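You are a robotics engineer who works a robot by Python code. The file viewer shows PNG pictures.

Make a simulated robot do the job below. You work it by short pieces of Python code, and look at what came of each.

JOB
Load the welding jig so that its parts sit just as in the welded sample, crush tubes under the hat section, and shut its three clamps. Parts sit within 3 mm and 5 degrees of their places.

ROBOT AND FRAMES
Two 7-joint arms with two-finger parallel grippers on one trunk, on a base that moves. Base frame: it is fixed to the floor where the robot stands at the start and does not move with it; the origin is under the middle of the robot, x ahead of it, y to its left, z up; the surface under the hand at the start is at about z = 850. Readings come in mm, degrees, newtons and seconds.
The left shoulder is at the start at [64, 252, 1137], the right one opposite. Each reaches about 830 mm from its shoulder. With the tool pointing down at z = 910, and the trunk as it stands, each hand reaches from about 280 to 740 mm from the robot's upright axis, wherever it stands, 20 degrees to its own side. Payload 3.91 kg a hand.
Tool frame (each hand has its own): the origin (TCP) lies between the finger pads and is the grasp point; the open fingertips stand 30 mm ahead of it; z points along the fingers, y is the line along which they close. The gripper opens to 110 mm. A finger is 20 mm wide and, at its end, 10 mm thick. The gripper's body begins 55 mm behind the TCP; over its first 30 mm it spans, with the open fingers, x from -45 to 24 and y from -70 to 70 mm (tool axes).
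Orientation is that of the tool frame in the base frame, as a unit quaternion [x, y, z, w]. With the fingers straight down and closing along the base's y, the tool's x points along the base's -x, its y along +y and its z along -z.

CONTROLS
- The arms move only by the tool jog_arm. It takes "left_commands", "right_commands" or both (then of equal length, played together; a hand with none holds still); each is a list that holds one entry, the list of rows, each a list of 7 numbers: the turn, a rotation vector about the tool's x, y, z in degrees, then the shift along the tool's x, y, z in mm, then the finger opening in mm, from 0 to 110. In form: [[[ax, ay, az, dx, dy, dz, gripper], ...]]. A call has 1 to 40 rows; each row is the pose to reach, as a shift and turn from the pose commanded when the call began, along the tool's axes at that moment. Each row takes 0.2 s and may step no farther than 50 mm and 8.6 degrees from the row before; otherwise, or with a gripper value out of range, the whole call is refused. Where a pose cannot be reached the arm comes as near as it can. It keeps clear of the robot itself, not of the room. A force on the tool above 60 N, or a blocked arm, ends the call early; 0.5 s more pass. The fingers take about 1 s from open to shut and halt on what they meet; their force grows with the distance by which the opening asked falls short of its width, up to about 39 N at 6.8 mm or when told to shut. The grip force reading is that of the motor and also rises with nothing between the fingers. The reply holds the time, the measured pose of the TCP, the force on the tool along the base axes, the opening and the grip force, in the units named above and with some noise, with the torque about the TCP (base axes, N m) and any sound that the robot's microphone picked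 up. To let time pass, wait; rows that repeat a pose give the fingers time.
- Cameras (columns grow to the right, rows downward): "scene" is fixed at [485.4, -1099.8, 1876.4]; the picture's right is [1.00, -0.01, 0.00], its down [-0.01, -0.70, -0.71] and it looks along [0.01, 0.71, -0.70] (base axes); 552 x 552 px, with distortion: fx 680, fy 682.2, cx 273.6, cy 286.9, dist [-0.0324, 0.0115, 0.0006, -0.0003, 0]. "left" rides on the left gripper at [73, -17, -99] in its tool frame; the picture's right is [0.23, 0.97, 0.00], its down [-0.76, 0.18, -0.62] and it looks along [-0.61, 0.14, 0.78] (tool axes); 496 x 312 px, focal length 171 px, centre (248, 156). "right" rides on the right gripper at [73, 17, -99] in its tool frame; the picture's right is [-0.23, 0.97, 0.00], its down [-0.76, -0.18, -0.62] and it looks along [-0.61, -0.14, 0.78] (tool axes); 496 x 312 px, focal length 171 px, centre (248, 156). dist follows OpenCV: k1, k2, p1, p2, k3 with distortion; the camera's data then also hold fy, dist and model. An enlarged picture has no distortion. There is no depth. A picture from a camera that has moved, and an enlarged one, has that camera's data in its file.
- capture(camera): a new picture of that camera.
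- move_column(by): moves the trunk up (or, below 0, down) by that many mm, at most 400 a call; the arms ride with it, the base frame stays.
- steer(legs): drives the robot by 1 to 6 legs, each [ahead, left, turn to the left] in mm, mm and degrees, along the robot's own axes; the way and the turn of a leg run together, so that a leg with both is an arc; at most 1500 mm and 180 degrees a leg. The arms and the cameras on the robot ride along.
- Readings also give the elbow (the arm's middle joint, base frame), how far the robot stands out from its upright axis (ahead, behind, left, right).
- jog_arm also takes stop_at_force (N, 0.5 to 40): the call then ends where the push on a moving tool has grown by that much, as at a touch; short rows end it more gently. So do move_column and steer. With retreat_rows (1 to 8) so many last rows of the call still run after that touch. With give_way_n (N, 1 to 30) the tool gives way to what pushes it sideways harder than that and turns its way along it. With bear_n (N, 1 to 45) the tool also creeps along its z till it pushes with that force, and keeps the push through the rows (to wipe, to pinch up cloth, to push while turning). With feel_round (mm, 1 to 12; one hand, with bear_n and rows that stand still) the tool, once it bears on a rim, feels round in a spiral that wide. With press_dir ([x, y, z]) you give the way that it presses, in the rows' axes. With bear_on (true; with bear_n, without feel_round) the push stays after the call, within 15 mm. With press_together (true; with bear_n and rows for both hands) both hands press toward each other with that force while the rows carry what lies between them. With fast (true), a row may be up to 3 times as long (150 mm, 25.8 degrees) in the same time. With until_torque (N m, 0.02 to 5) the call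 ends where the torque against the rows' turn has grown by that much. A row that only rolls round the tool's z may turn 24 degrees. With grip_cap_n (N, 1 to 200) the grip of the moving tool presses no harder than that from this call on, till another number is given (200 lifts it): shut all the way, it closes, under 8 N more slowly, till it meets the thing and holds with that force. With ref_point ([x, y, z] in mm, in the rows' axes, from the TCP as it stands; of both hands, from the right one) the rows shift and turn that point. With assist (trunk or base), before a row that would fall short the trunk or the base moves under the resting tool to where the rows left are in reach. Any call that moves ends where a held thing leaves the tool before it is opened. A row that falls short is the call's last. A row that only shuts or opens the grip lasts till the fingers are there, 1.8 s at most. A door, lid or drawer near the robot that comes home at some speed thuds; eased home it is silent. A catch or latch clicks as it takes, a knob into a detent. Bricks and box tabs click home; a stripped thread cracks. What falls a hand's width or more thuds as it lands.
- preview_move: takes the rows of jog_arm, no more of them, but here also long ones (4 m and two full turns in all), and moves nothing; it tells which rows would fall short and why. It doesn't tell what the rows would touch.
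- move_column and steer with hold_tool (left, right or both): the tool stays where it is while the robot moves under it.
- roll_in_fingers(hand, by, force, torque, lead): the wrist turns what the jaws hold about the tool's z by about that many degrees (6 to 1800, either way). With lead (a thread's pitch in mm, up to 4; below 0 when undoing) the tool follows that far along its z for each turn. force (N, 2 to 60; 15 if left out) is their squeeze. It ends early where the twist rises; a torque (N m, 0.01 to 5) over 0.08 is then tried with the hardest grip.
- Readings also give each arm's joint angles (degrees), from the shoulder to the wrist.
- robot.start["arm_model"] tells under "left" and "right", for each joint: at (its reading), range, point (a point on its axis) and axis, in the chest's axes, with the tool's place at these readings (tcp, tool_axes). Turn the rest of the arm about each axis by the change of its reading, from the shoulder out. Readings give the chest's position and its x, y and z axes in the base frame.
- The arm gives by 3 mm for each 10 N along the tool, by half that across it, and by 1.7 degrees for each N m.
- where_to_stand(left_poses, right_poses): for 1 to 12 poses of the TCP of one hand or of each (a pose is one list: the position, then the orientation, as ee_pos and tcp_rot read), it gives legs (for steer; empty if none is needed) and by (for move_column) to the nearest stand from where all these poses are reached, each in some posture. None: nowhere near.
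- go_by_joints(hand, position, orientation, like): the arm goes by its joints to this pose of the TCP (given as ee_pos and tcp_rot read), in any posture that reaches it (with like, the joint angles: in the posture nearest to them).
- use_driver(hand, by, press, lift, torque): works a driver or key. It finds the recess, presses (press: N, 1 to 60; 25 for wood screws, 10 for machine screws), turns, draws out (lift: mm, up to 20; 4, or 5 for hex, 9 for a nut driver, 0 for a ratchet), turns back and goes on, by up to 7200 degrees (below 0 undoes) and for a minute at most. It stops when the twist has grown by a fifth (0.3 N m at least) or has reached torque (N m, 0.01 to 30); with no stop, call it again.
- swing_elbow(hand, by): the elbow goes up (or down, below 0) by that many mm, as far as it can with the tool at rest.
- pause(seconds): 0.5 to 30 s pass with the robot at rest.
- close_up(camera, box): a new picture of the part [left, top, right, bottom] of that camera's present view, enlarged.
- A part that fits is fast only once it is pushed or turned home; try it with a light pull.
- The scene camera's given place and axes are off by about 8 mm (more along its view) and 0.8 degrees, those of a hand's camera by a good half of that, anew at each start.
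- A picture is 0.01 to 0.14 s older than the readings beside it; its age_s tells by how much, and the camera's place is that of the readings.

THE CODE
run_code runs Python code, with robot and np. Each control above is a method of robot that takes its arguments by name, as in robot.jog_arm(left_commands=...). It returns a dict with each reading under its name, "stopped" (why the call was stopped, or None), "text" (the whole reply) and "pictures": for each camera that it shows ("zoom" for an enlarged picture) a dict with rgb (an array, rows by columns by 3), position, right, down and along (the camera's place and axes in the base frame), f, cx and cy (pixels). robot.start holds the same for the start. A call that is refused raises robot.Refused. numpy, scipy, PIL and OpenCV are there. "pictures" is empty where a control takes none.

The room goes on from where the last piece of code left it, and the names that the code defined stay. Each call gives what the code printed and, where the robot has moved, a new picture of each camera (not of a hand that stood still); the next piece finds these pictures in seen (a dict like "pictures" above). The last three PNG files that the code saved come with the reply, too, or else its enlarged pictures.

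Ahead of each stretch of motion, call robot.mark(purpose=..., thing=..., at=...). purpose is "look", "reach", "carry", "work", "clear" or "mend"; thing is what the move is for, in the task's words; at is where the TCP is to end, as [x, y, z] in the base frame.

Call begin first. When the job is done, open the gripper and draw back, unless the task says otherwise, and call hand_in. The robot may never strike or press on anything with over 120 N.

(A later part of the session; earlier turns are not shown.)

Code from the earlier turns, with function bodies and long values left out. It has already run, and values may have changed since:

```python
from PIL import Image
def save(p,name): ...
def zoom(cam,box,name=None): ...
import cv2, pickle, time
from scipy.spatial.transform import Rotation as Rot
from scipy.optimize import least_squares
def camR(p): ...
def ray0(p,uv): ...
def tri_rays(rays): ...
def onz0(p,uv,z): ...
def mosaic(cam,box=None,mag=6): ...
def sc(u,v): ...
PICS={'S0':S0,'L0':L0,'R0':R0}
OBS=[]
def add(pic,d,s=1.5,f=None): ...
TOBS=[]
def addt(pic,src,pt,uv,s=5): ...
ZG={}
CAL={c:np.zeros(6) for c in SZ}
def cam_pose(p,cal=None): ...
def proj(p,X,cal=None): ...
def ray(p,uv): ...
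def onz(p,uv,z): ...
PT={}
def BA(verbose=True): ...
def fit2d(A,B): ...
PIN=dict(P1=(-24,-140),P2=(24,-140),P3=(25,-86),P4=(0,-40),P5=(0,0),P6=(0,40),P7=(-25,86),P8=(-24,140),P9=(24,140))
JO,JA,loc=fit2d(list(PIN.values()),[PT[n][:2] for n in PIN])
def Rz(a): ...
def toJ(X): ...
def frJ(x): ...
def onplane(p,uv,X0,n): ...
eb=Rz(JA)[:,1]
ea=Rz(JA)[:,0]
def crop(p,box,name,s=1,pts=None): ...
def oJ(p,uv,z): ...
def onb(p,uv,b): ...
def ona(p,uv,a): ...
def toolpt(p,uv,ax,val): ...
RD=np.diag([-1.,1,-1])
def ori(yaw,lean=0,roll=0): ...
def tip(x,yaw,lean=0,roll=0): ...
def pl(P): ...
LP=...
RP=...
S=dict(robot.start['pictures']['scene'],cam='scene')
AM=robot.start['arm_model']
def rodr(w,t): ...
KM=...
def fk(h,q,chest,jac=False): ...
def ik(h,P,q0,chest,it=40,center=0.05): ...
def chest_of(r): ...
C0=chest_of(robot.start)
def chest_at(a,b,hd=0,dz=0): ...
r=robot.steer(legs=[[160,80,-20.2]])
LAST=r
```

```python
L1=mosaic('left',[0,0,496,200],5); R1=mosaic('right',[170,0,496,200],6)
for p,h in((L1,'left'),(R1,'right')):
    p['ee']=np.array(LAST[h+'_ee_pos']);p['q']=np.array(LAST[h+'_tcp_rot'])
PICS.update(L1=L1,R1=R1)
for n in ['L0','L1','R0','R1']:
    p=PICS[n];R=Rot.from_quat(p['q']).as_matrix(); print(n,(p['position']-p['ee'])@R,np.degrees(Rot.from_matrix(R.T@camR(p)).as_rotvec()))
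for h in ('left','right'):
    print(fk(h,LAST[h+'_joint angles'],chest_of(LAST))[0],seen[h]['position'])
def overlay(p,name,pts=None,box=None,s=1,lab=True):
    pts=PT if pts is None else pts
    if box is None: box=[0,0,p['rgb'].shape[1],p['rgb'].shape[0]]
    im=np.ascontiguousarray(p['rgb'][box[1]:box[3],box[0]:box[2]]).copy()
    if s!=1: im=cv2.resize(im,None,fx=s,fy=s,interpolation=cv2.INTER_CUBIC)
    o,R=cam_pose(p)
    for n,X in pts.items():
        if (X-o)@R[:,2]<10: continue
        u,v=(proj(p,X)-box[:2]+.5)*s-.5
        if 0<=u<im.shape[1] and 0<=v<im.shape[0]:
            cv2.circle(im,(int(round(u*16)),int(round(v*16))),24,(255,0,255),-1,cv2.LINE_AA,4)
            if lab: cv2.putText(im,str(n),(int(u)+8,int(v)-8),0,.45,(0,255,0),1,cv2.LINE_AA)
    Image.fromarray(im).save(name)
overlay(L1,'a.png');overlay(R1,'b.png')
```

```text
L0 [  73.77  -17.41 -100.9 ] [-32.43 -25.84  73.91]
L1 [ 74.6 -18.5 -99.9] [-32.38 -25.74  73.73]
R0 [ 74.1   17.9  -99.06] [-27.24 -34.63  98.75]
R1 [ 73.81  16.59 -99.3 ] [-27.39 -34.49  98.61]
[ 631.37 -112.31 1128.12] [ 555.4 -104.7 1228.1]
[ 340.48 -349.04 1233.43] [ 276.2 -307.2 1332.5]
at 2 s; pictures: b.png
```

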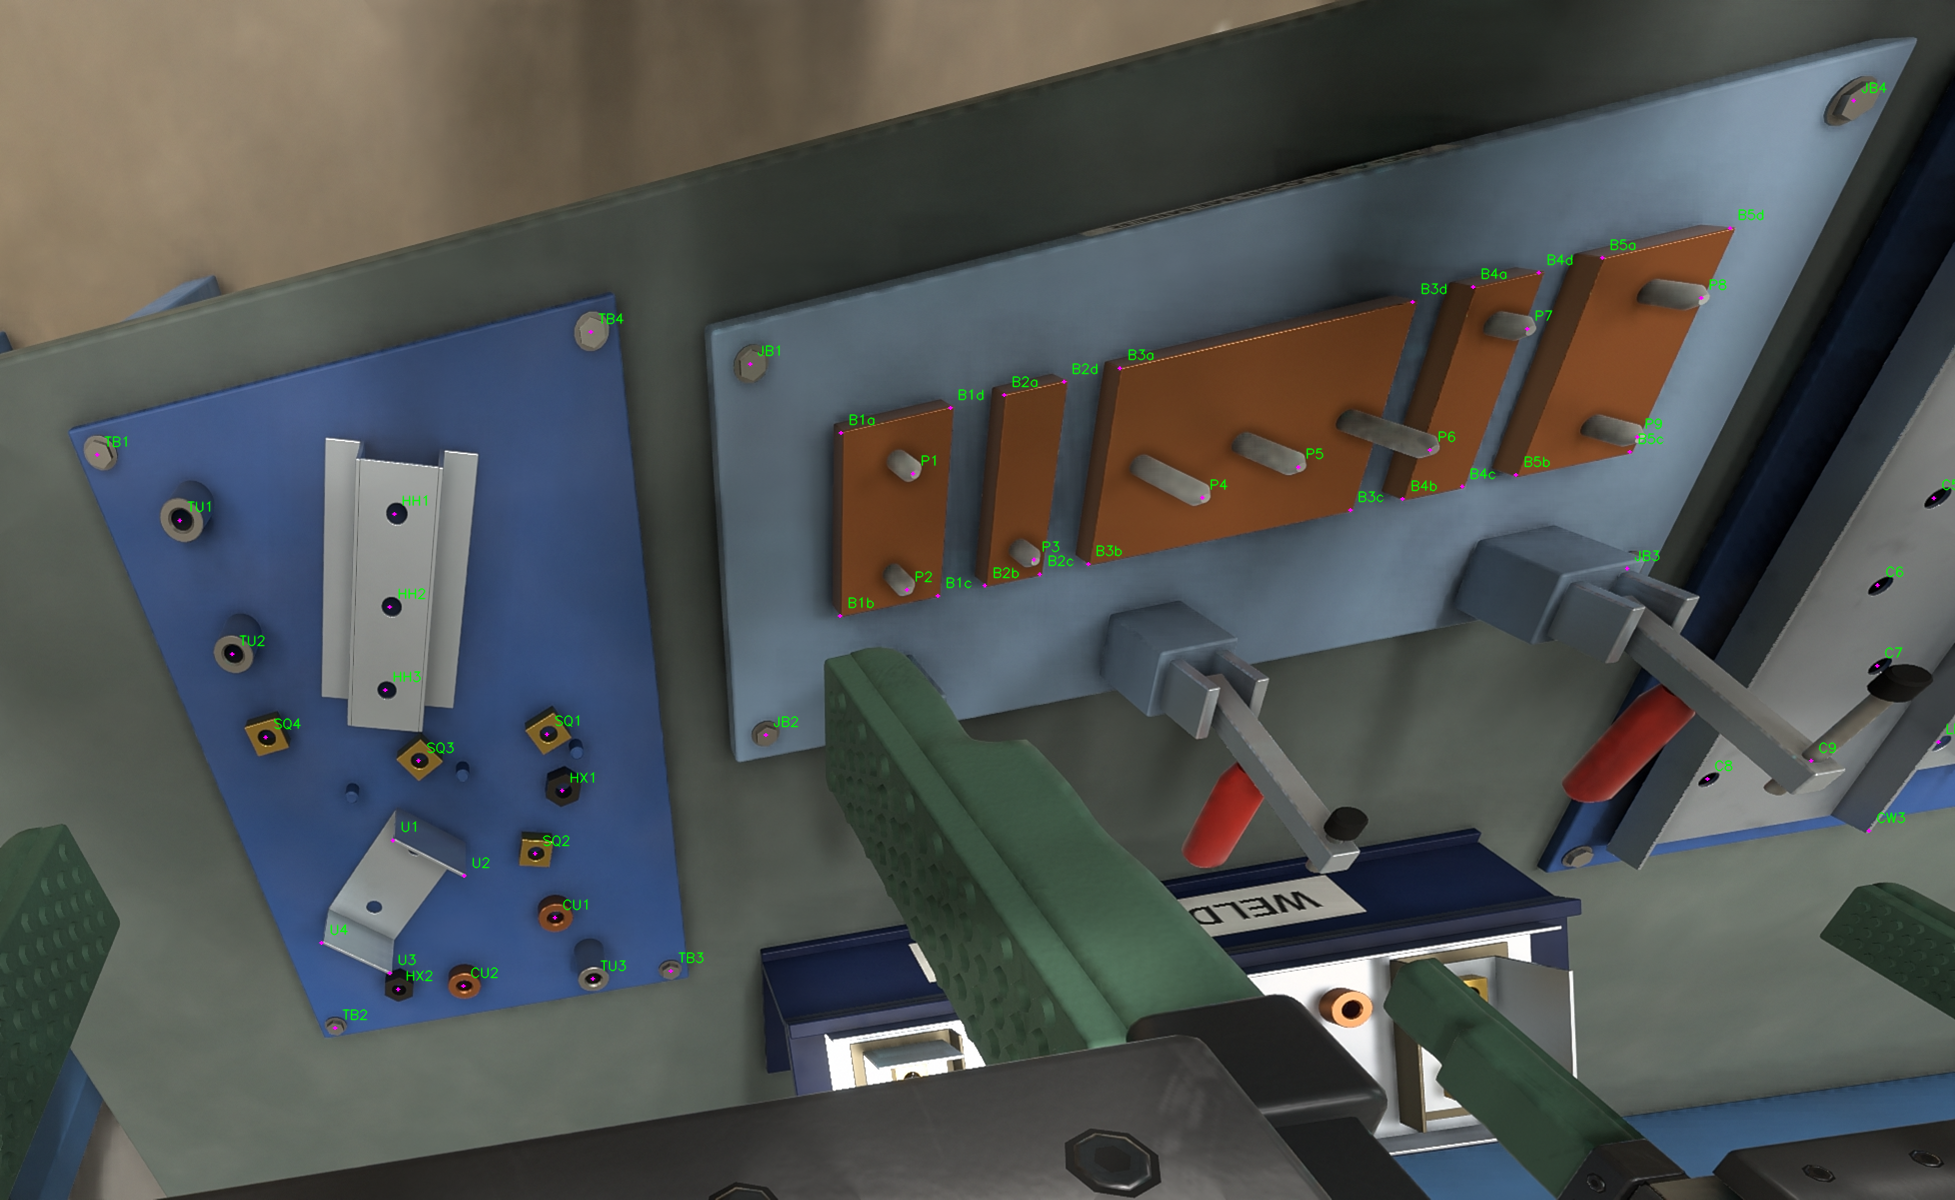

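View /workdir/runs/start0/a.png

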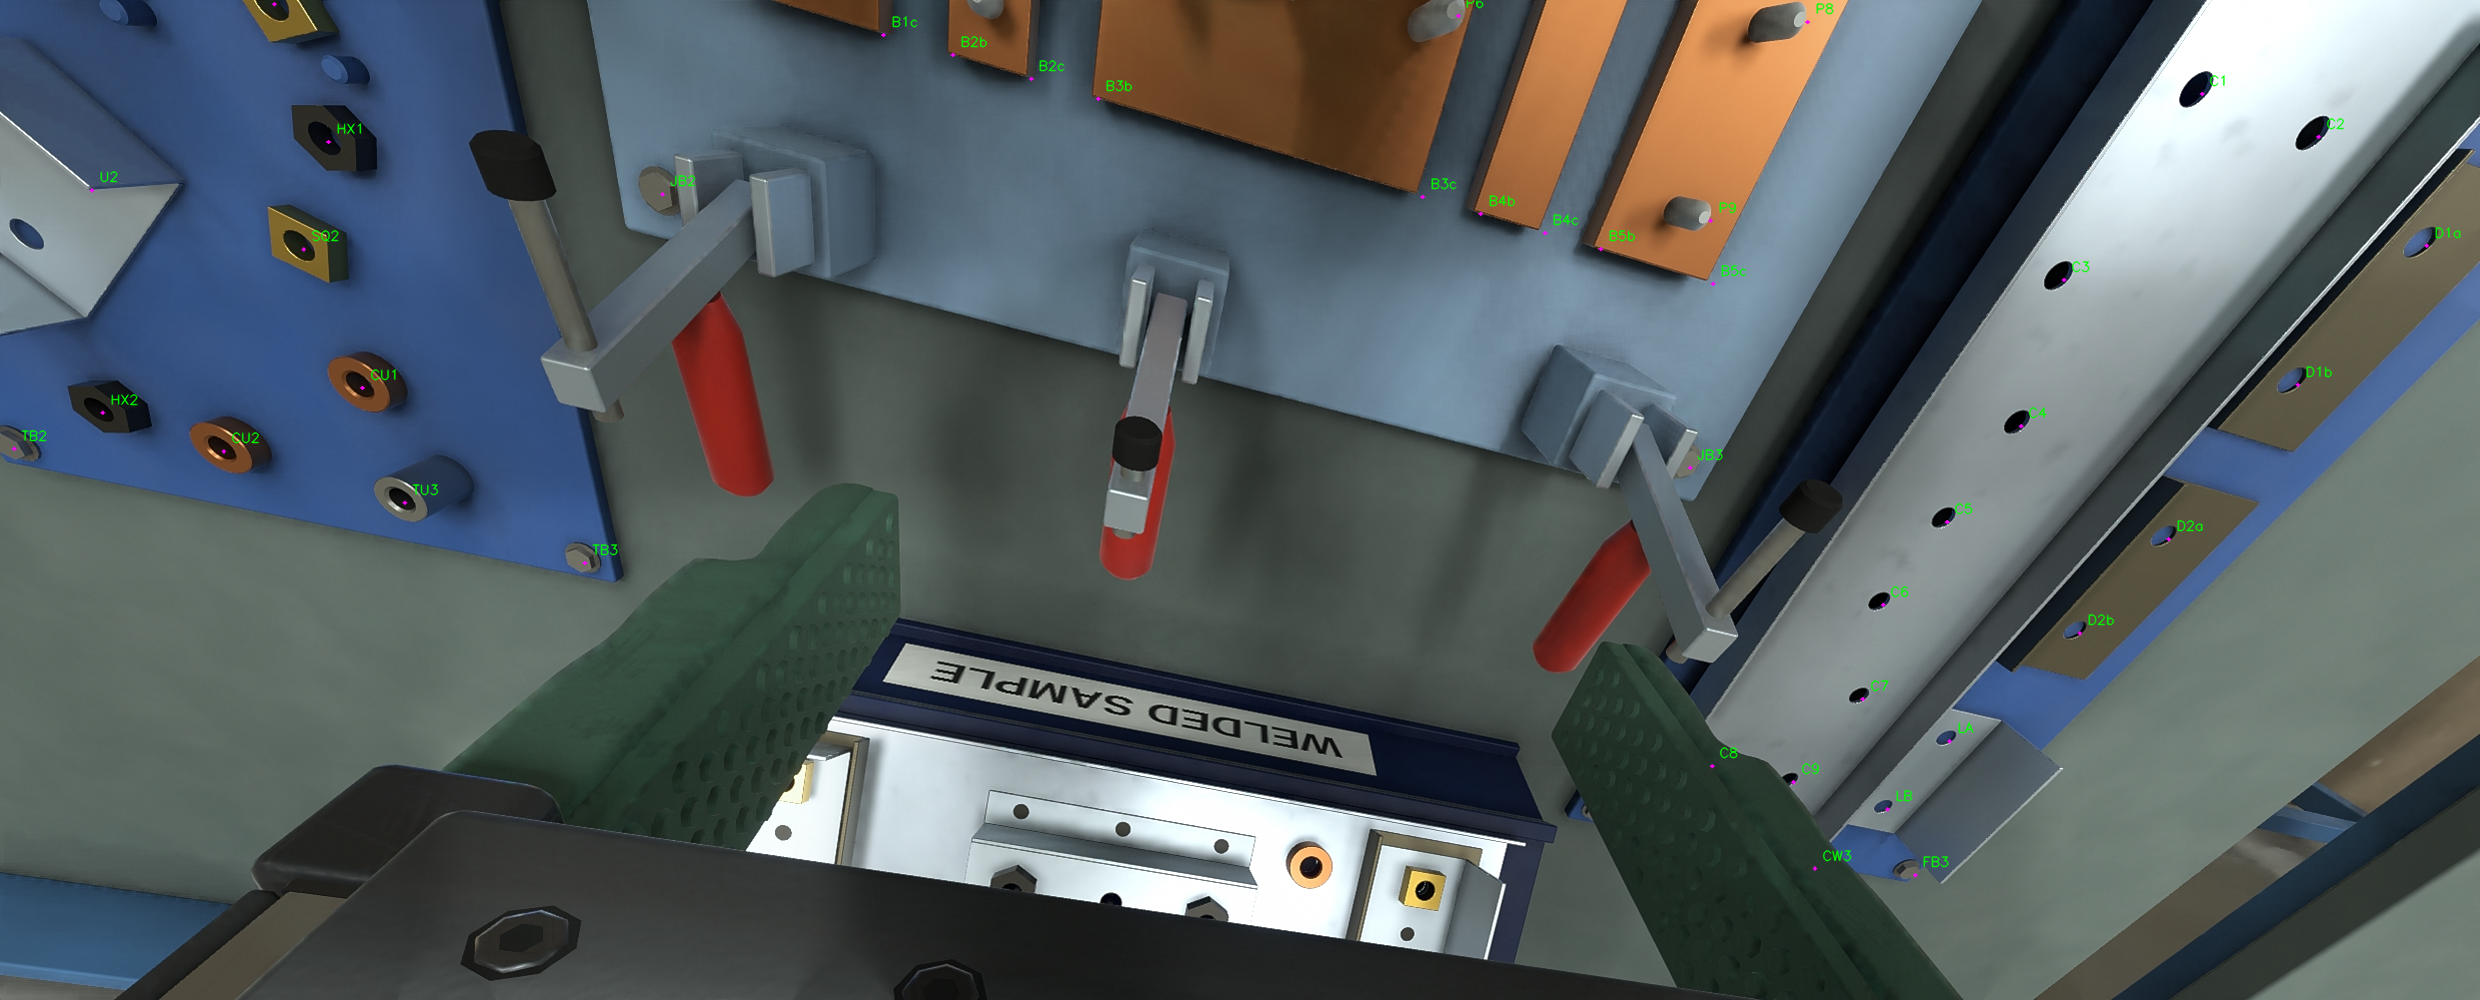

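```python
add('L1',dict(B1c=(879,32),B2b=(949,51),B2c=(1026,75),B3b=(1094,96),B3c=(1416,192),B4b=(1475,210),B4c=(1538,230),B5b=(1595,246),B5c=(1707,279),P8=(1800,18),P9=(1705,217),
 HX1=(324,138),SQ2=(299,246),CU1=(358,384),CU2=(220,448),HX2=(99,410),TU3=(401,499),TB3=(580,559),JB2=(657,190),U2=(88,187),
 C1=(2196,89),C2=(2312,132),C3=(2058,275),C4=(2017,421),C5=(1943,517),C6=(1879,601),C7=(1859,695),D1a=(2419,241),D1b=(2291,379),D2a=(2163,535),D2b=(2075,629),LA=(1946,737),LB=(1883,806)),1.5)
add('R1',dict(TB1=(98,454),TB4=(591,332),TB3=(671,971),TB2=(335,1027),JB1=(750,365),JB2=(766,736),JB4=(1856,101),TU1=(182,520),TU2=(233,654),TU3=(593,979),HH1=(396,514),HH2=(391,606),HH3=(387,690),
 SQ4=(267,738),SQ3=(420,761),SQ1=(548,734),SQ2=(535,853),CU1=(555,917),CU2=(464,986),B1a=(841,433),B1d=(951,407),B1b=(840,616),B1c=(939,596),B2a=(1005,395),B2d=(1066,381),B3a=(1120,368),B3d=(1415,301),B3b=(1089,564),B3c=(1350,510),
 B4a=(1475,287),B4d=(1542,272),B5a=(1604,258),B5d=(1734,228),B5b=(1517,475),P1=(914,473),P4=(1205,498),P5=(1301,467),P6=(1434,450),P7=(1531,328),P8=(1704,297),C6=(1880,584),C8=(1709,779),CW3=(1870,830)),1.5)
MNT={'left':[],'right':[]}
def reg(p):
    R=Rot.from_quat(p['q']).as_matrix(); MNT[p['cam']].append(((p['position']-p['ee'])@R,R.T@camR(p)))
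for n in ['L0','L1','R0','R1']: reg(PICS[n])
def mnom(h):
    Mi=np.diag([1,-1,1.]);o='left' if h=='right' else 'right'
    t=np.mean([m[0] for m in MNT[h]]+[m[0]@Mi for m in MNT[o]],0); t0=np.array([73,-17 if h=='left' else 17,-99.]); t=np.clip(t,t0-.5,t0+.5)
    R=Rot.from_matrix([m[1] for m in MNT[h]]+[Mi@m[1]@np.diag([-1,1,1.]) for m in MNT[o]]).mean().as_matrix()
    return t,R
MN={h:mnom(h) for h in MNT}; print(MN)
def settool(p):
    t,Rm=MN[p['cam']]
    R=Rot.from_matrix([camR(p)@Rm.T,Rot.from_quat(p['q']).as_matrix()]).mean().as_matrix()
    p['T']=((p['ee']+p['position']-R@t)/2,R); p.setdefault('d',np.zeros(6))
for n in ['L0','L1','R0','R1']: settool(PICS[n])
def tool_of(p,d=None):
    d=p['d'] if d is None else d
    return p['T'][0]+d[:3],Rot.from_rotvec(np.radians(d[3:])).as_matrix()@p['T'][1]
def cam_pose(p,cal=None):
    c=(cal or CAL)[p['cam']]
    if 'T' in p:
        tp,Rt=tool_of(p); t,Rm=MN[p['cam']]; o=tp+Rt@t; R=Rt@Rm
    else: o=np.array(p['position']);R=camR(p)
    return o+R@c[:3], R@Rot.from_rotvec(np.radians(c[3:])).as_matrix()
ZPRI={}
def BA():
    names=sorted({o[1] for o in OBS}); gs=sorted({ZG.get(n,n) for n in names})
    for n in names:
        if n not in PT:
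            o=[o for o in OBS if o[1]==n]
            PT[n]=tri_rays([ray(PICS[a[0]],a[2]) for a in o])[0] if len(o)>1 else onz(PICS[o[0][0]],o[0][2],860)
    ni={n:i for i,n in enumerate(names)}; gi=np.array([gs.index(ZG.get(n,n)) for n in names])
    byp={}
    for o in OBS: byp.setdefault(o[0],[]).append(o)
    hv=[n for n in byp if 'T' in PICS[n]]; n0=18+6*len(hv)
    x0=np.concatenate([CAL['scene'],CAL['left'],CAL['right']]+[PICS[n]['d'] for n in hv]+[np.array([PT[n][:2] for n in names]).ravel(),[np.mean([PT[n][2] for n in names if ZG.get(n,n)==g]) for g in gs]])
    pre={pn:([ni[o[1]] for o in l],np.array([o[2] for o in l]),np.array([o[3] for o in l])[:,None]) for pn,l in byp.items()}
    def un(x):
        cal=dict(scene=x[:6],left=x[6:12],right=x[12:18]); xy=x[n0:n0+2*len(names)].reshape(-1,2); z=x[n0+2*len(names):]
        for i,n in enumerate(hv): PICS[n]['d']=x[18+6*i:24+6*i].copy()
        return cal,np.c_[xy,z[gi]],z
    def res(x):
        cal,P,z=un(x); r=[cal['scene']/[5,5,10,.5,.5,.5],cal['left']/[3,3,7,.35,.35,.35],cal['right']/[3,3,7,.35,.35,.35]]
        r+=[PICS[n]['d']/[.45,.45,.45,.06,.06,.06] for n in hv]
        for pn,(idx,uv,s) in pre.items(): r.append(((proj(PICS[pn],P[idx],cal)-uv)/s).ravel())
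        for pn,ee,q,pt,uv,s,src in TOBS:
            tp,Rt=tool_of(PICS[src]); r.append((proj(PICS[pn],tp+Rt@pt,cal)-uv)/s)
        r.append(np.array([(z[gs.index(g)]-v)/s for g,(v,s) in ZPRI.items()]))
        return np.concatenate(r)
    s=least_squares(res,x0,loss='soft_l1',f_scale=2,x_scale='jac')
    cal,P,z=un(s.x); CAL.update(cal)
    for n in names: PT[n]=P[ni[n]]
    cov=np.sqrt(np.diag(np.linalg.pinv(s.jac.T@s.jac)))
    print('cost',s.cost,len(s.fun)); print(CAL); print(cov[:18].reshape(3,6))
    for pn,l in byp.items():
        e=np.array([proj(PICS[pn],PT[o[1]])-o[2] for o in l]); print(pn,'rms %.2f'%np.sqrt((e**2).mean()),PICS[pn].get('d'),[(o[1],np.round(ee,1)) for o,ee in zip(l,e) if np.abs(ee).max()>2*o[3]])
    print([(pn,(proj(PICS[pn],tool_of(PICS[src])[0]+tool_of(PICS[src])[1]@pt)-uv).round(0).tolist()) for pn,ee,q,pt,uv,sg,src in TOBS])
    print({g:(round(float(v),1),round(float(c),1)) for g,v,c in zip(gs,z,cov[n0+2*len(names):])})
    global JO,JA,ea,eb
    JO,JA,loc=fit2d(list(PIN.values()),[PT[n][:2] for n in PIN]); print(JO,JA,loc.round(1).tolist())
    eb=Rz(JA)[:,1]; ea=Rz(JA)[:,0]
OBS[:]=[(a,b,c,1.0) for a,b,c,d in OBS if not(a=='R0' and b=='B1a')]
BA()
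print({n:toJ(PT[n]).round(1).tolist() for n in PT if n[0] in 'CDL'})
```

```text
{'left': (array([ 73.5, -17.5, -99.5]), array([[ 0.23, -0.76, -0.61],
       [ 0.97,  0.18,  0.14],
       [-0.  , -0.62,  0.78]])), 'right': (array([ 73.5,  17.5, -99.5]), array([[-0.23, -0.76, -0.61],
       [ 0.97, -0.18, -0.14],
       [ 0.  , -0.62,  0.78]]))}
cost 73.53801734563518 572
{'scene': array([-2.08, -6.58, -2.24,  0.32, -0.46, -0.31]), 'left': array([-2.38,  3.18, 11.63,  0.18, -0.03,  0.66]), 'right': array([ 2.  , -1.88, -4.05, -0.18,  0.54,  0.39])}
[[1.8  1.27 2.47 0.05 0.08 0.08]
 [0.41 0.44 0.58 0.08 0.08 0.09]
 [0.47 0.41 0.66 0.07 0.08 0.08]]
S0 rms 0.52 None [('JB4', array([-0.1,  2.5]))]
L0 rms 0.48 [ 0.05 -0.52 -0.32 -0.01 -0.01 -0.04] [('JB3', array([-0. ,  2.4]))]
R0 rms 0.52 [ 0.21  0.34  0.08  0.01  0.   -0.03] []
L1 rms 0.36 [-0.11  0.29  0.18  0.03  0.01  0.04] []
R1 rms 0.48 [-0.13 -0.17  0.01 -0.   -0.02  0.03] []
[('L0', [1.0, 5.0]), ('L0', [2.0, -5.0]), ('L0', [-3.0, 0.0]), ('L0', [-3.0, 2.0]), ('R0', [3.0, -3.0]), ('R0', [5.0, -1.0]), ('R0', [-6.0, -1.0]), ('R0', [-5.0, 3.0]), ('R0', [-0.0, 1.0]), ('R0', [0.0, 2.0]), ('R0', [5.0, -0.0]), ('S0', [-0.0, -8.0]), ('S0', [-4.0, -8.0]), ('S0', [-5.0, -1.0])]
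{'P5': (916.6, 1.0), 'blk': (878.1, 0.9), 'c': (867.3, 1.0), 'cu': (866.2, 1.0), 'cw': (884.7, 1.1), 'd': (858.3, 1.1), 'hh': (886.3, 1.0), 'hx': (865.3, 1.0), 'jb': (867.9, 1.0), 'pb': (895.0, 0.9), 'pe': (900.2, 0.9), 'pt': (926.4, 0.9), 'sq': (865.3, 1.0), 'tb': (859.8, 1.0), 'tu': (883.7, 0.9), 'u': (888.2, 1.0)}
[539.1  -86.32] -20.356477830370988 [[-24.1, -140.3], [24.0, -140.4], [24.8, -85.8], [0.1, -40.1], [0.2, -0.1], [0.3, 39.9], [-25.3, 86.2], [-24.2, 140.3], [24.1, 140.3]]
{'C1': [-44.9, 291.4, 867.3], 'C2': [-45.0, 339.2, 867.3], 'C3': [9.2, 290.4, 867.3], 'C4': [55.3, 315.3, 867.3], 'C5': [95.5, 315.3, 867.3], 'C6': [135.4, 315.2, 867.3], 'C7': [181.6, 340.5, 867.3], 'C8': [235.7, 291.5, 867.3], 'C9': [235.3, 339.5, 867.3], 'CU1': [192.7, -318.3, 866.2], 'CU2': [232.4, -381.2, 866.2], 'CW1': [-84.8, 261.3, 884.7], 'CW2': [-84.7, 369.9, 884.7], 'CW3': [275.2, 371.0, 884.7], 'D1a': [-31.2, 417.9, 858.3], 'D1b': [17.0, 418.2, 858.3], 'D2a': [81.2, 425.3, 858.3], 'D2b': [129.2, 425.6, 858.3], 'LA': [197.5, 411.5, 858.3], 'LB': [245.5, 411.7, 858.3]}
at 2 s; pictures: none, as the robot has not moved
```

```python
CH=[chest_of(LAST)]
ST={}; TP={}
def state_of(T,yaw0=0):
    p,R=T; M=RD@Rz(-JA)@R   # = Rz(-yaw) Ry(-lean) Rx(roll)
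    e=Rot.from_matrix(M).as_euler('ZYX',degrees=True); yaw=-e[0]; yaw+=360*round((yaw0-yaw)/360)
    return np.r_[toJ(p+30*R[:,2]),yaw,-e[1],e[2]]
def pose_of(x): return tip(x[:3],x[3],x[4],x[5])
def chest(): return (np.mean([c[0] for c in CH],0),Rot.from_matrix([c[1] for c in CH]).mean().as_matrix())
def measure(h,r):
    p=dict(robot.capture(camera=h)['pictures'][h],cam=h,ee=np.array(r[h+'_ee_pos']),q=np.array(r[h+'_tcp_rot'])); reg(p); settool(p); return p['T']
for h,n in(('left','L1'),('right','R1')):
    TP[h]=tool_of(PICS[n]); ST[h]=np.r_[state_of(TP[h]),110]
def prof(t,T,ta):
    t=np.clip(t,0,T); ta=min(ta,T/2); v=1/(T-ta)
    f=lambda s: v*(s/2-ta/(2*np.pi)*np.sin(np.pi*s/ta))
    return f(t) if t<ta else (1-f(T-t) if t>T-ta else v*(t-ta/2))
def plan(x0,segs):
    xs=[np.array(x0,float)]; tt=[]; t0=0;Tp=0
    for s in segs:
        x=np.array([xs[-1][i] if v is None else v for i,v in enumerate(s['x'])],float); d=x-xs[-1]
        L=np.linalg.norm(d[:3]); A=np.linalg.norm(d[3:6]); ta=s.get('ta',2.5 if L>60 or A>15 else 1.5)
        T=max(max(L/s.get('v',42),A/s.get('w',8))+ta,s.get('n',2))
        t0=t0+Tp-min(s.get('ov',1.5),Tp); tt.append((t0,T,ta)); Tp=T; xs.append(x)
    Tt=max(a+b for a,b,c in tt); n=int(np.ceil(Tt))
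    return [xs[0]+sum((xs[i+1]-xs[i])*prof(Tt*(j+1)/n-a,b,c) for i,(a,b,c) in enumerate(tt)) for j in range(n)]
def rows_of(T0,X):
    out=[]
    for x in X:
        p,R=pose_of(x); out.append([float(v) for v in np.r_[np.degrees(Rot.from_matrix(T0[1].T@R).as_rotvec()),(p-T0[0])@T0[1],np.clip(x[6],0,110)]])
    return out
LOG=[]
def after(h,r,want=None,op=None,quiet=False):
    global LAST
    LAST=r; c=chest_of(r)
    if np.linalg.norm(c[0]-chest()[0])>3: CH.clear(); print('chest moved',c[0])
    CH.append(c)
    T=measure(h,r); x=state_of(T,ST[h][3] if want is None else want[3]); xf=state_of(fk(h,r[h+'_joint angles'],chest()),x[3])
    LOG.append((h,want,x,xf,r[h+'_joint angles']))
    TP[h]=T; ST[h]=np.r_[x,ST[h][6] if op is None else op]
    if not quiet:
        print(h,'t',r['time_s'],'stopped:',r['stopped'],'\n at',x,'fk-',xf-x,'err',None if want is None else x-want[:6])
        print(' F',np.array(r[h+'_contact_force'])@Rz(JA),'M',np.array(r[h+'_ft_torque'])@Rz(JA),'open',r[h+'_opening'],'grip',r[h+'_finger_force'],'q',r[h+'_joint angles'])
    ex=[l for l in r['text'].split('\n') if not l.startswith(('left_','right_','time_s','trunk','robot x','stands','chest'))]
    if ex: print(' note:',ex)
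def go(h,segs,dry=False,hold=0,**kw):
    X=plan(ST[h],segs) if isinstance(segs[0],dict) else list(segs)
    X=X+[X[-1]]*hold; rows=rows_of(pose_of(ST[h]),X)
    if dry:
        print(np.array(X).round(1)); print(robot.preview_move(**{h+'_commands':[rows]})['text']); return
    r=robot.jog_arm(**{h+'_commands':[rows]},**kw); after(h,r,X[-1],X[-1][6]); return r
def mark(pu,th,x): robot.mark(purpose=pu,thing=th,at=[float(v) for v in pose_of(np.array(x[:6],float))[0]])
def shot(h,box=None,mag=3,name=None):
    p=mosaic(h,box,mag)
    if h!='scene': p['T']=TP[h]; p['d']=np.zeros(6)
    if name: PICS[name]=p
    return p
N=None
segs=[dict(x=[95.4,261,1080,0,0,0,22]),dict(x=[N,N,905,N,N,N,N],ov=2.5)]
go('left',segs,dry=True)
mark('reach','channel',[95.4,261,905,0,0,0])
go('left',segs);
```

```text
[[  95.2   12.6 1098.2    1.    -0.     0.   108.3]
 [  95.2   38.2 1096.3    0.9   -0.     0.    99.4]
 [  95.2   78.3 1093.4    0.7   -0.     0.    85.5]
 [  95.3  119.3 1090.4    0.6   -0.     0.    71.3]
 [  95.3  160.2 1087.4    0.4   -0.     0.    57. ]
 [  95.3  201.2 1084.4    0.2   -0.     0.    42.8]
 [  95.4  239.5 1078.9    0.1   -0.     0.    29.5]
 [  95.4  259.  1056.     0.    -0.     0.    22.7]
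 [  95.4  261.  1016.8    0.     0.     0.    22. ]
 [  95.4  261.   975.7    0.     0.     0.    22. ]
 [  95.4  261.   935.5    0.     0.     0.    22. ]
 [  95.4  261.   909.8    0.     0.     0.    22. ]
 [  95.4  261.   905.     0.     0.     0.    22. ]]
every row is in reach
left t 4.9 stopped: None 
 at [ 94.92 260.98 905.88   0.18  -0.03   0.01] fk- [-0.15 -0.92 -1.63 -0.01 -0.17  0.01] err [-0.48 -0.02  0.88  0.18 -0.03  0.01]
 F [-0.08  0.5   0.5 ] M [ 0.01  0.01 -0.01] open 22.8 grip 0.1 q [117.9, 51.1, -93.6, 108.2, 90.0, -87.3, 56.4]
 note: ["left joints allow a turn about the tool's z of: [220.0, -110.0]"]
at 5 s; pictures: scene, left
```

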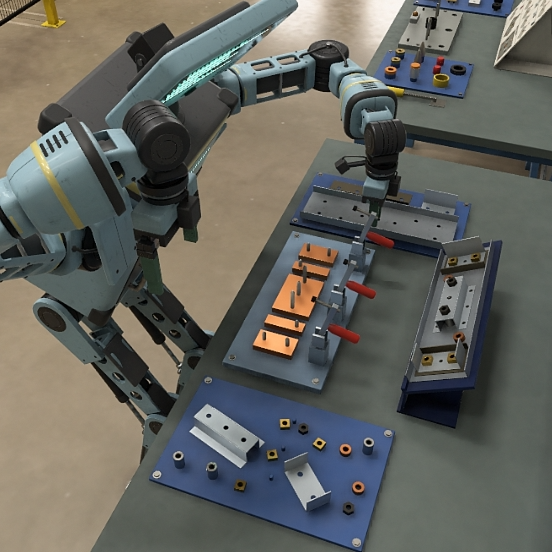

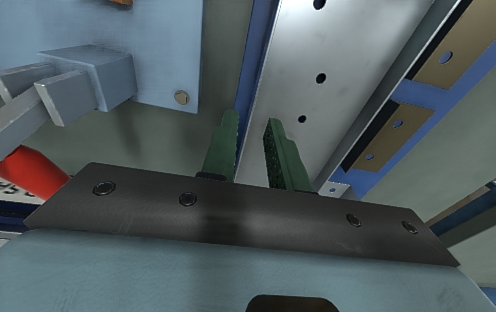

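```python
L2=shot('left',[0,0,496,205],4,'L2')
T=TP['left']
fp={'f%d'%i:T[0]+T[1]@np.array(v) for i,v in enumerate([(10,11.4,30),(-10,11.4,30),(10,-11.4,30),(-10,-11.4,30)])}
fp.update({'w%d'%a:frJ([a,261,884.7]) for a in (20,60,95,130,200)})
overlay(L2,'a.png',{**PT,**fp})
zs=shot('scene',[330,160,422,252],6); overlay(zs,'b.png',fp,s=2,lab=False)
```

```text
at 5 s; pictures: a.png, b.png
```

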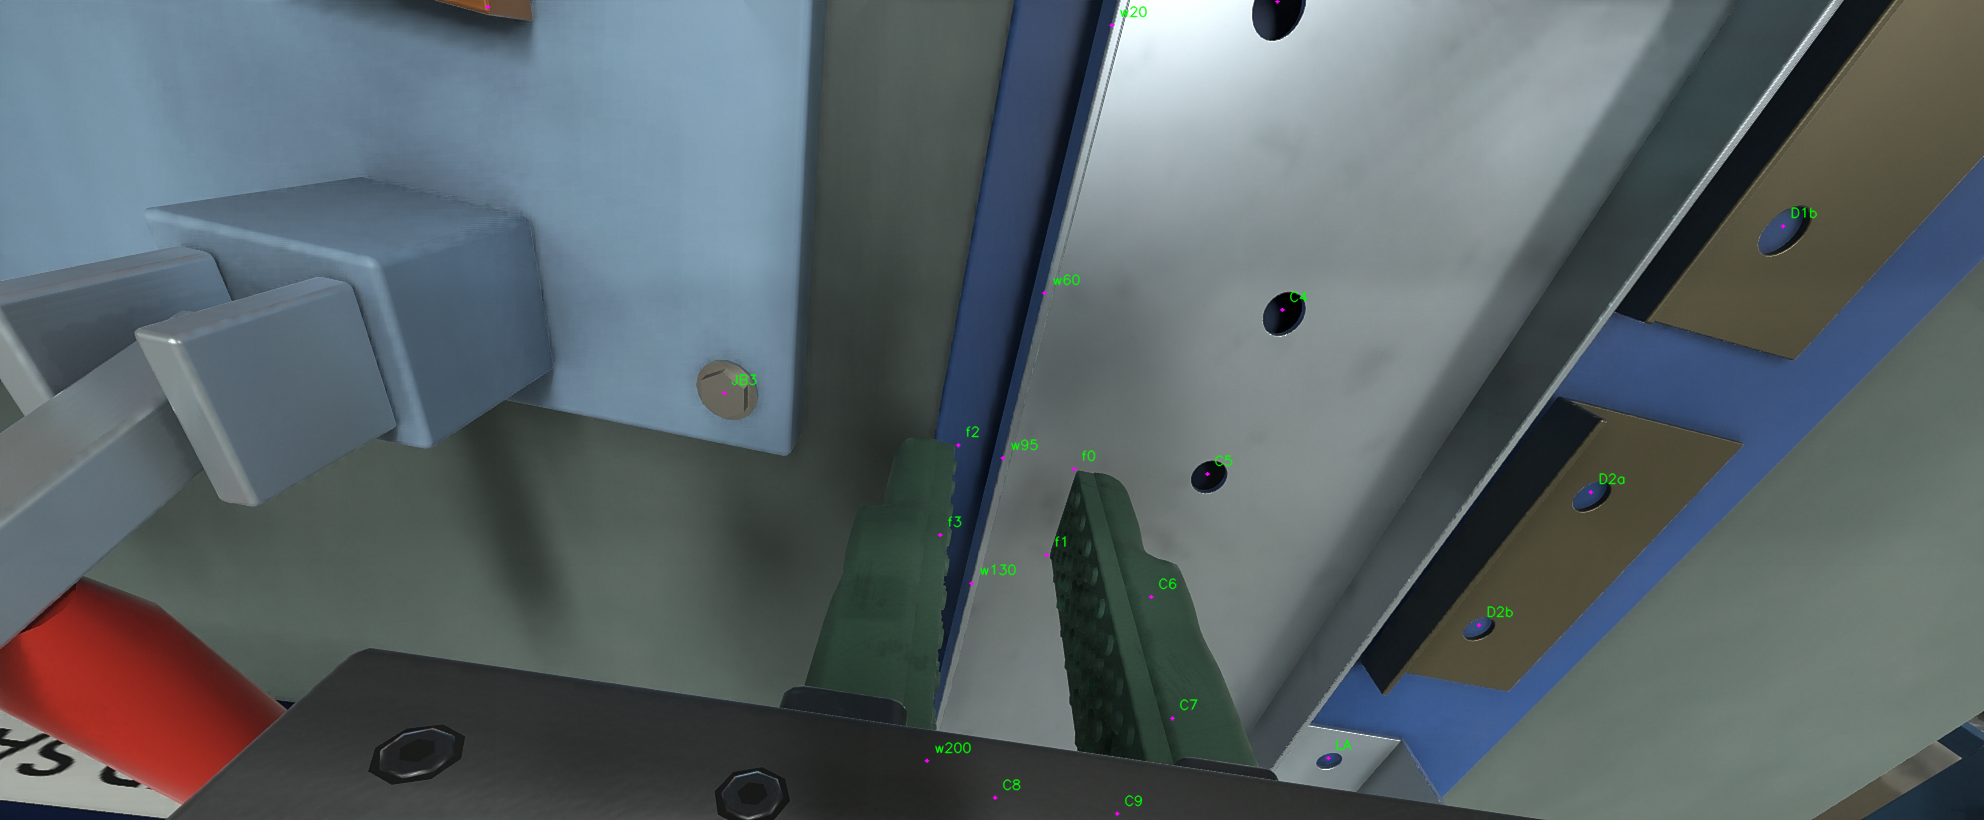

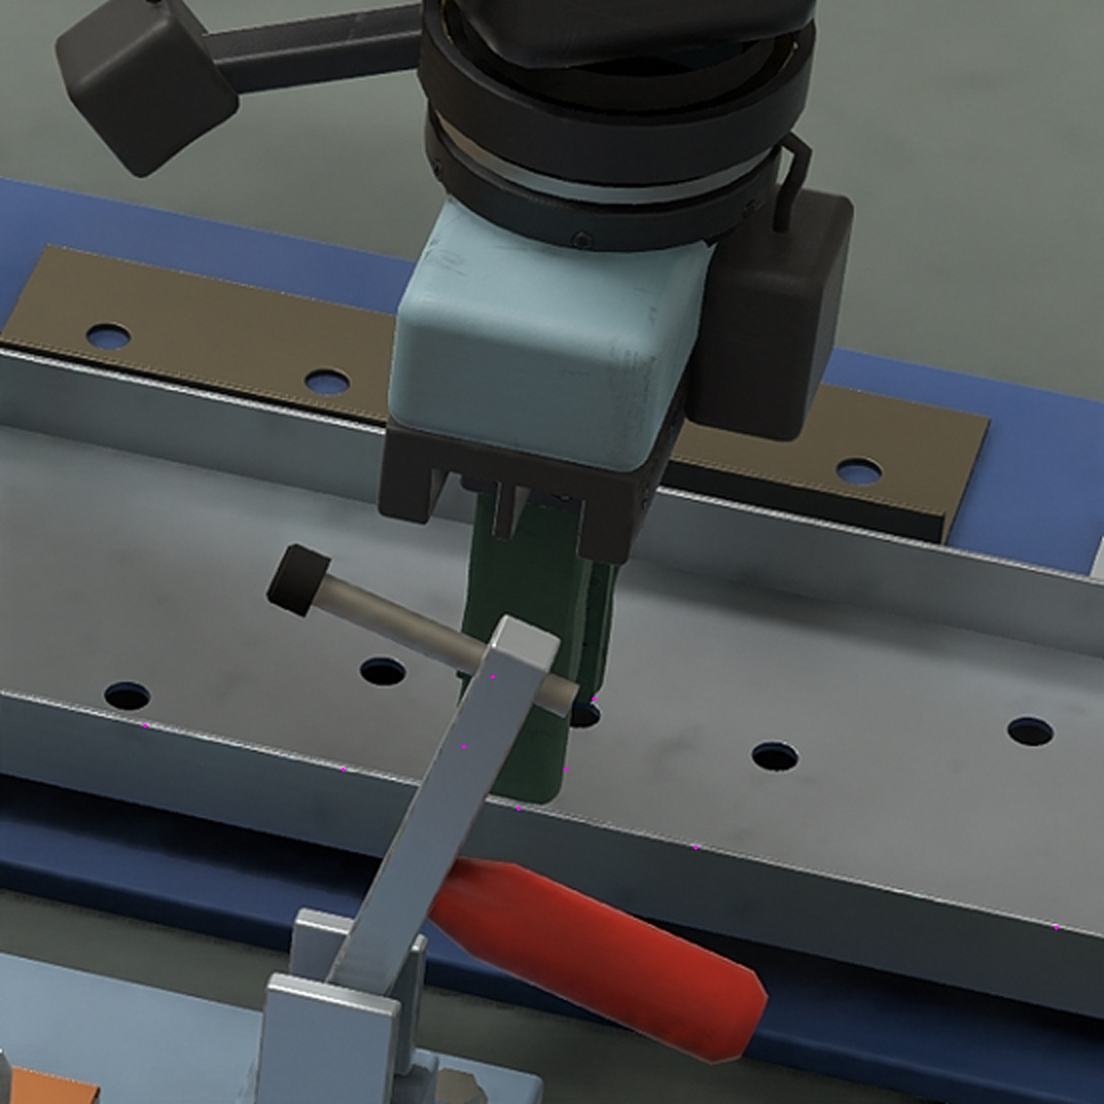

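```python
add('L2',dict(C4=(1284,314),C5=(1209,477),D1b=(1784,230),D2a=(1591,496),D2b=(1479,628),LA=(1328,761),JB3=(724,393),B5c=(487,9)),1.2)
for pt,uv in [((10,11.4,30),(1077,470)),((-10,11.4,30),(1049,555)),((10,-11.4,30),(956,440))]: TOBS.append(('L2',None,None,np.array(pt,float),np.array(uv,float),4,'L2'))
def reBA():
    BA()
    for h in ST: ST[h][:6]=state_of(TP[h],ST[h][3])
reBA()
zc=PT['C4'][2]; zw=PT['CW1'][2]
print([oJ(L2,uv,zw) for uv in [(1122,2),(1048,295),(975,583),(940,725)]],toJ(PT['C5']))
c=toJ(PT['C5'])
g=[c[0],c[1]-54,zc+1.2,0,0,0]
mark('reach','channel',g)
X=plan(ST['left'],[dict(x=g+[14],v=20)])
X+= [np.array(g+[0.])]*2
go('left',X);
```

```text
cost 77.4511069895459 600
{'scene': array([-2.72, -6.58, -2.27,  0.32, -0.42, -0.29]), 'left': array([-2.5 ,  3.17, 11.73,  0.16, -0.03,  0.67]), 'right': array([ 2.09, -1.9 , -4.06, -0.19,  0.52,  0.42])}
[[1.6  1.22 1.87 0.05 0.06 0.06]
 [0.33 0.36 0.57 0.08 0.07 0.08]
 [0.45 0.41 0.64 0.07 0.07 0.07]]
S0 rms 0.54 None [('JB4', array([-0.1,  2.6]))]
L0 rms 0.46 [ 0.15 -0.48 -0.14 -0.01 -0.01 -0.06] []
R0 rms 0.52 [ 0.24  0.38  0.08  0.01  0.   -0.03] []
L1 rms 0.36 [-0.04  0.29  0.38  0.03  0.01  0.01] []
R1 rms 0.49 [-0.11 -0.15  0.03  0.   -0.01  0.03] []
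L2 rms 0.31 [-0.2  -0.09 -0.39 -0.01  0.01  0.04] []
[('L0', [2.0, 4.0]), ('L0', [3.0, -5.0]), ('L0', [-2.0, -0.0]), ('L0', [-2.0, 1.0]), ('R0', [3.0, -3.0]), ('R0', [5.0, -1.0]), ('R0', [-7.0, -1.0]), ('R0', [-5.0, 3.0]), ('R0', [1.0, 0.0]), ('R0', [1.0, 2.0]), ('R0', [5.0, -0.0]), ('S0', [-1.0, -8.0]), ('S0', [-4.0, -8.0]), ('S0', [-5.0, -1.0]), ('L2', [-3.0, -2.0]), ('L2', [-2.0, -1.0]), ('L2', [2.0, 5.0])]
{'P5': (916.7, 0.8), 'blk': (878.3, 0.7), 'c': (867.4, 0.8), 'cu': (866.3, 0.7), 'cw': (884.9, 0.9), 'd': (858.7, 0.9), 'hh': (886.4, 0.7), 'hx': (865.4, 0.7), 'jb': (868.1, 0.7), 'pb': (895.1, 0.7), 'pe': (900.4, 0.7), 'pt': (926.6, 0.7), 'sq': (865.4, 0.7), 'tb': (860.0, 0.7), 'tu': (883.8, 0.7), 'u': (888.3, 0.7)}
[539.35 -86.36] -20.393317595391334 [[-24.1, -140.2], [24.0, -140.3], [24.8, -85.8], [0.1, -40.1], [0.2, -0.1], [0.3, 39.8], [-25.3, 86.2], [-24.2, 140.3], [24.1, 140.3]]
[array([ 16.7 , 261.33, 884.92]), array([ 59.68, 261.49, 884.92]), array([128.91, 261.69, 884.92]), array([182.09, 262.14, 884.92])] [ 95.58 315.53 867.45]
left t 6.6 stopped: None 
 at [ 96.37 261.34 869.8   -0.07   0.01   0.02] fk- [-0.08 -0.04 -0.94 -0.02 -0.09 -0.08] err [ 0.79 -0.18  1.16 -0.07  0.01  0.02]
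 F [0.43 0.27 3.2 ] M [-0.    0.03  0.01] open 1.3 grip 39.3 q [114.0, 50.7, -94.8, 107.2, 86.3, -84.0, 55.8]
 note: ["left joints allow a turn about the tool's z of: [220.0, -110.0]"]
at 7 s; pictures: scene, left
```

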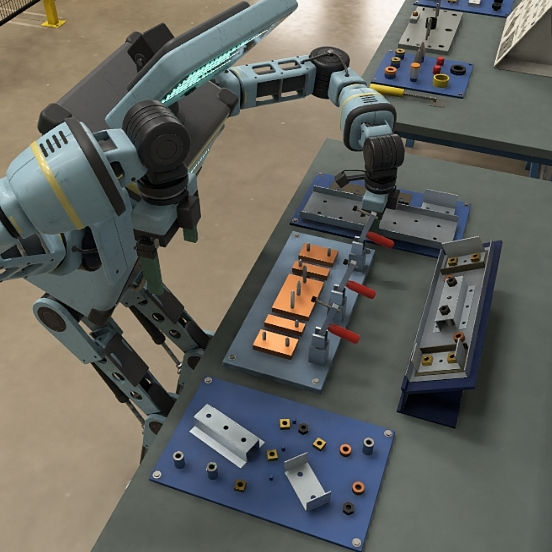

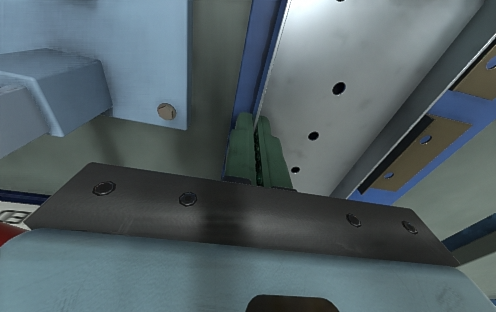

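```python
L3=shot('left',[200,0,496,205],3,'L3')
mark('carry','channel',[96,261.4,915,0,0,0])
go('left',[dict(x=[N,N,915,N,N,N,N],v=14)])
L4=shot('left',[200,0,496,205],3,'L4')
overlay(L3,'a.png');overlay(L4,'b.png',{})
S4=shot('scene',[290,150,470,260],5); overlay(S4,'c.png',{})
```

```text
left t 8.0 stopped: None 
 at [ 95.97 262.26 915.37  -0.08  -0.14   0.26] fk- [-0.55  0.09 -0.46  0.   -0.03 -0.01] err [-0.4   0.91  0.37 -0.01 -0.14  0.25]
 F [ 0.31 -0.84 -8.3 ] M [-0.36  0.    0.  ] open 1.3 grip 38.8 q [118.7, 51.4, -92.9, 108.0, 91.0, -88.2, 55.6]
 note: ["left joints allow a turn about the tool's z of: [220.0, -110.0]"]
at 8 s; pictures: scene, left, a.png, b.png, c.png
```

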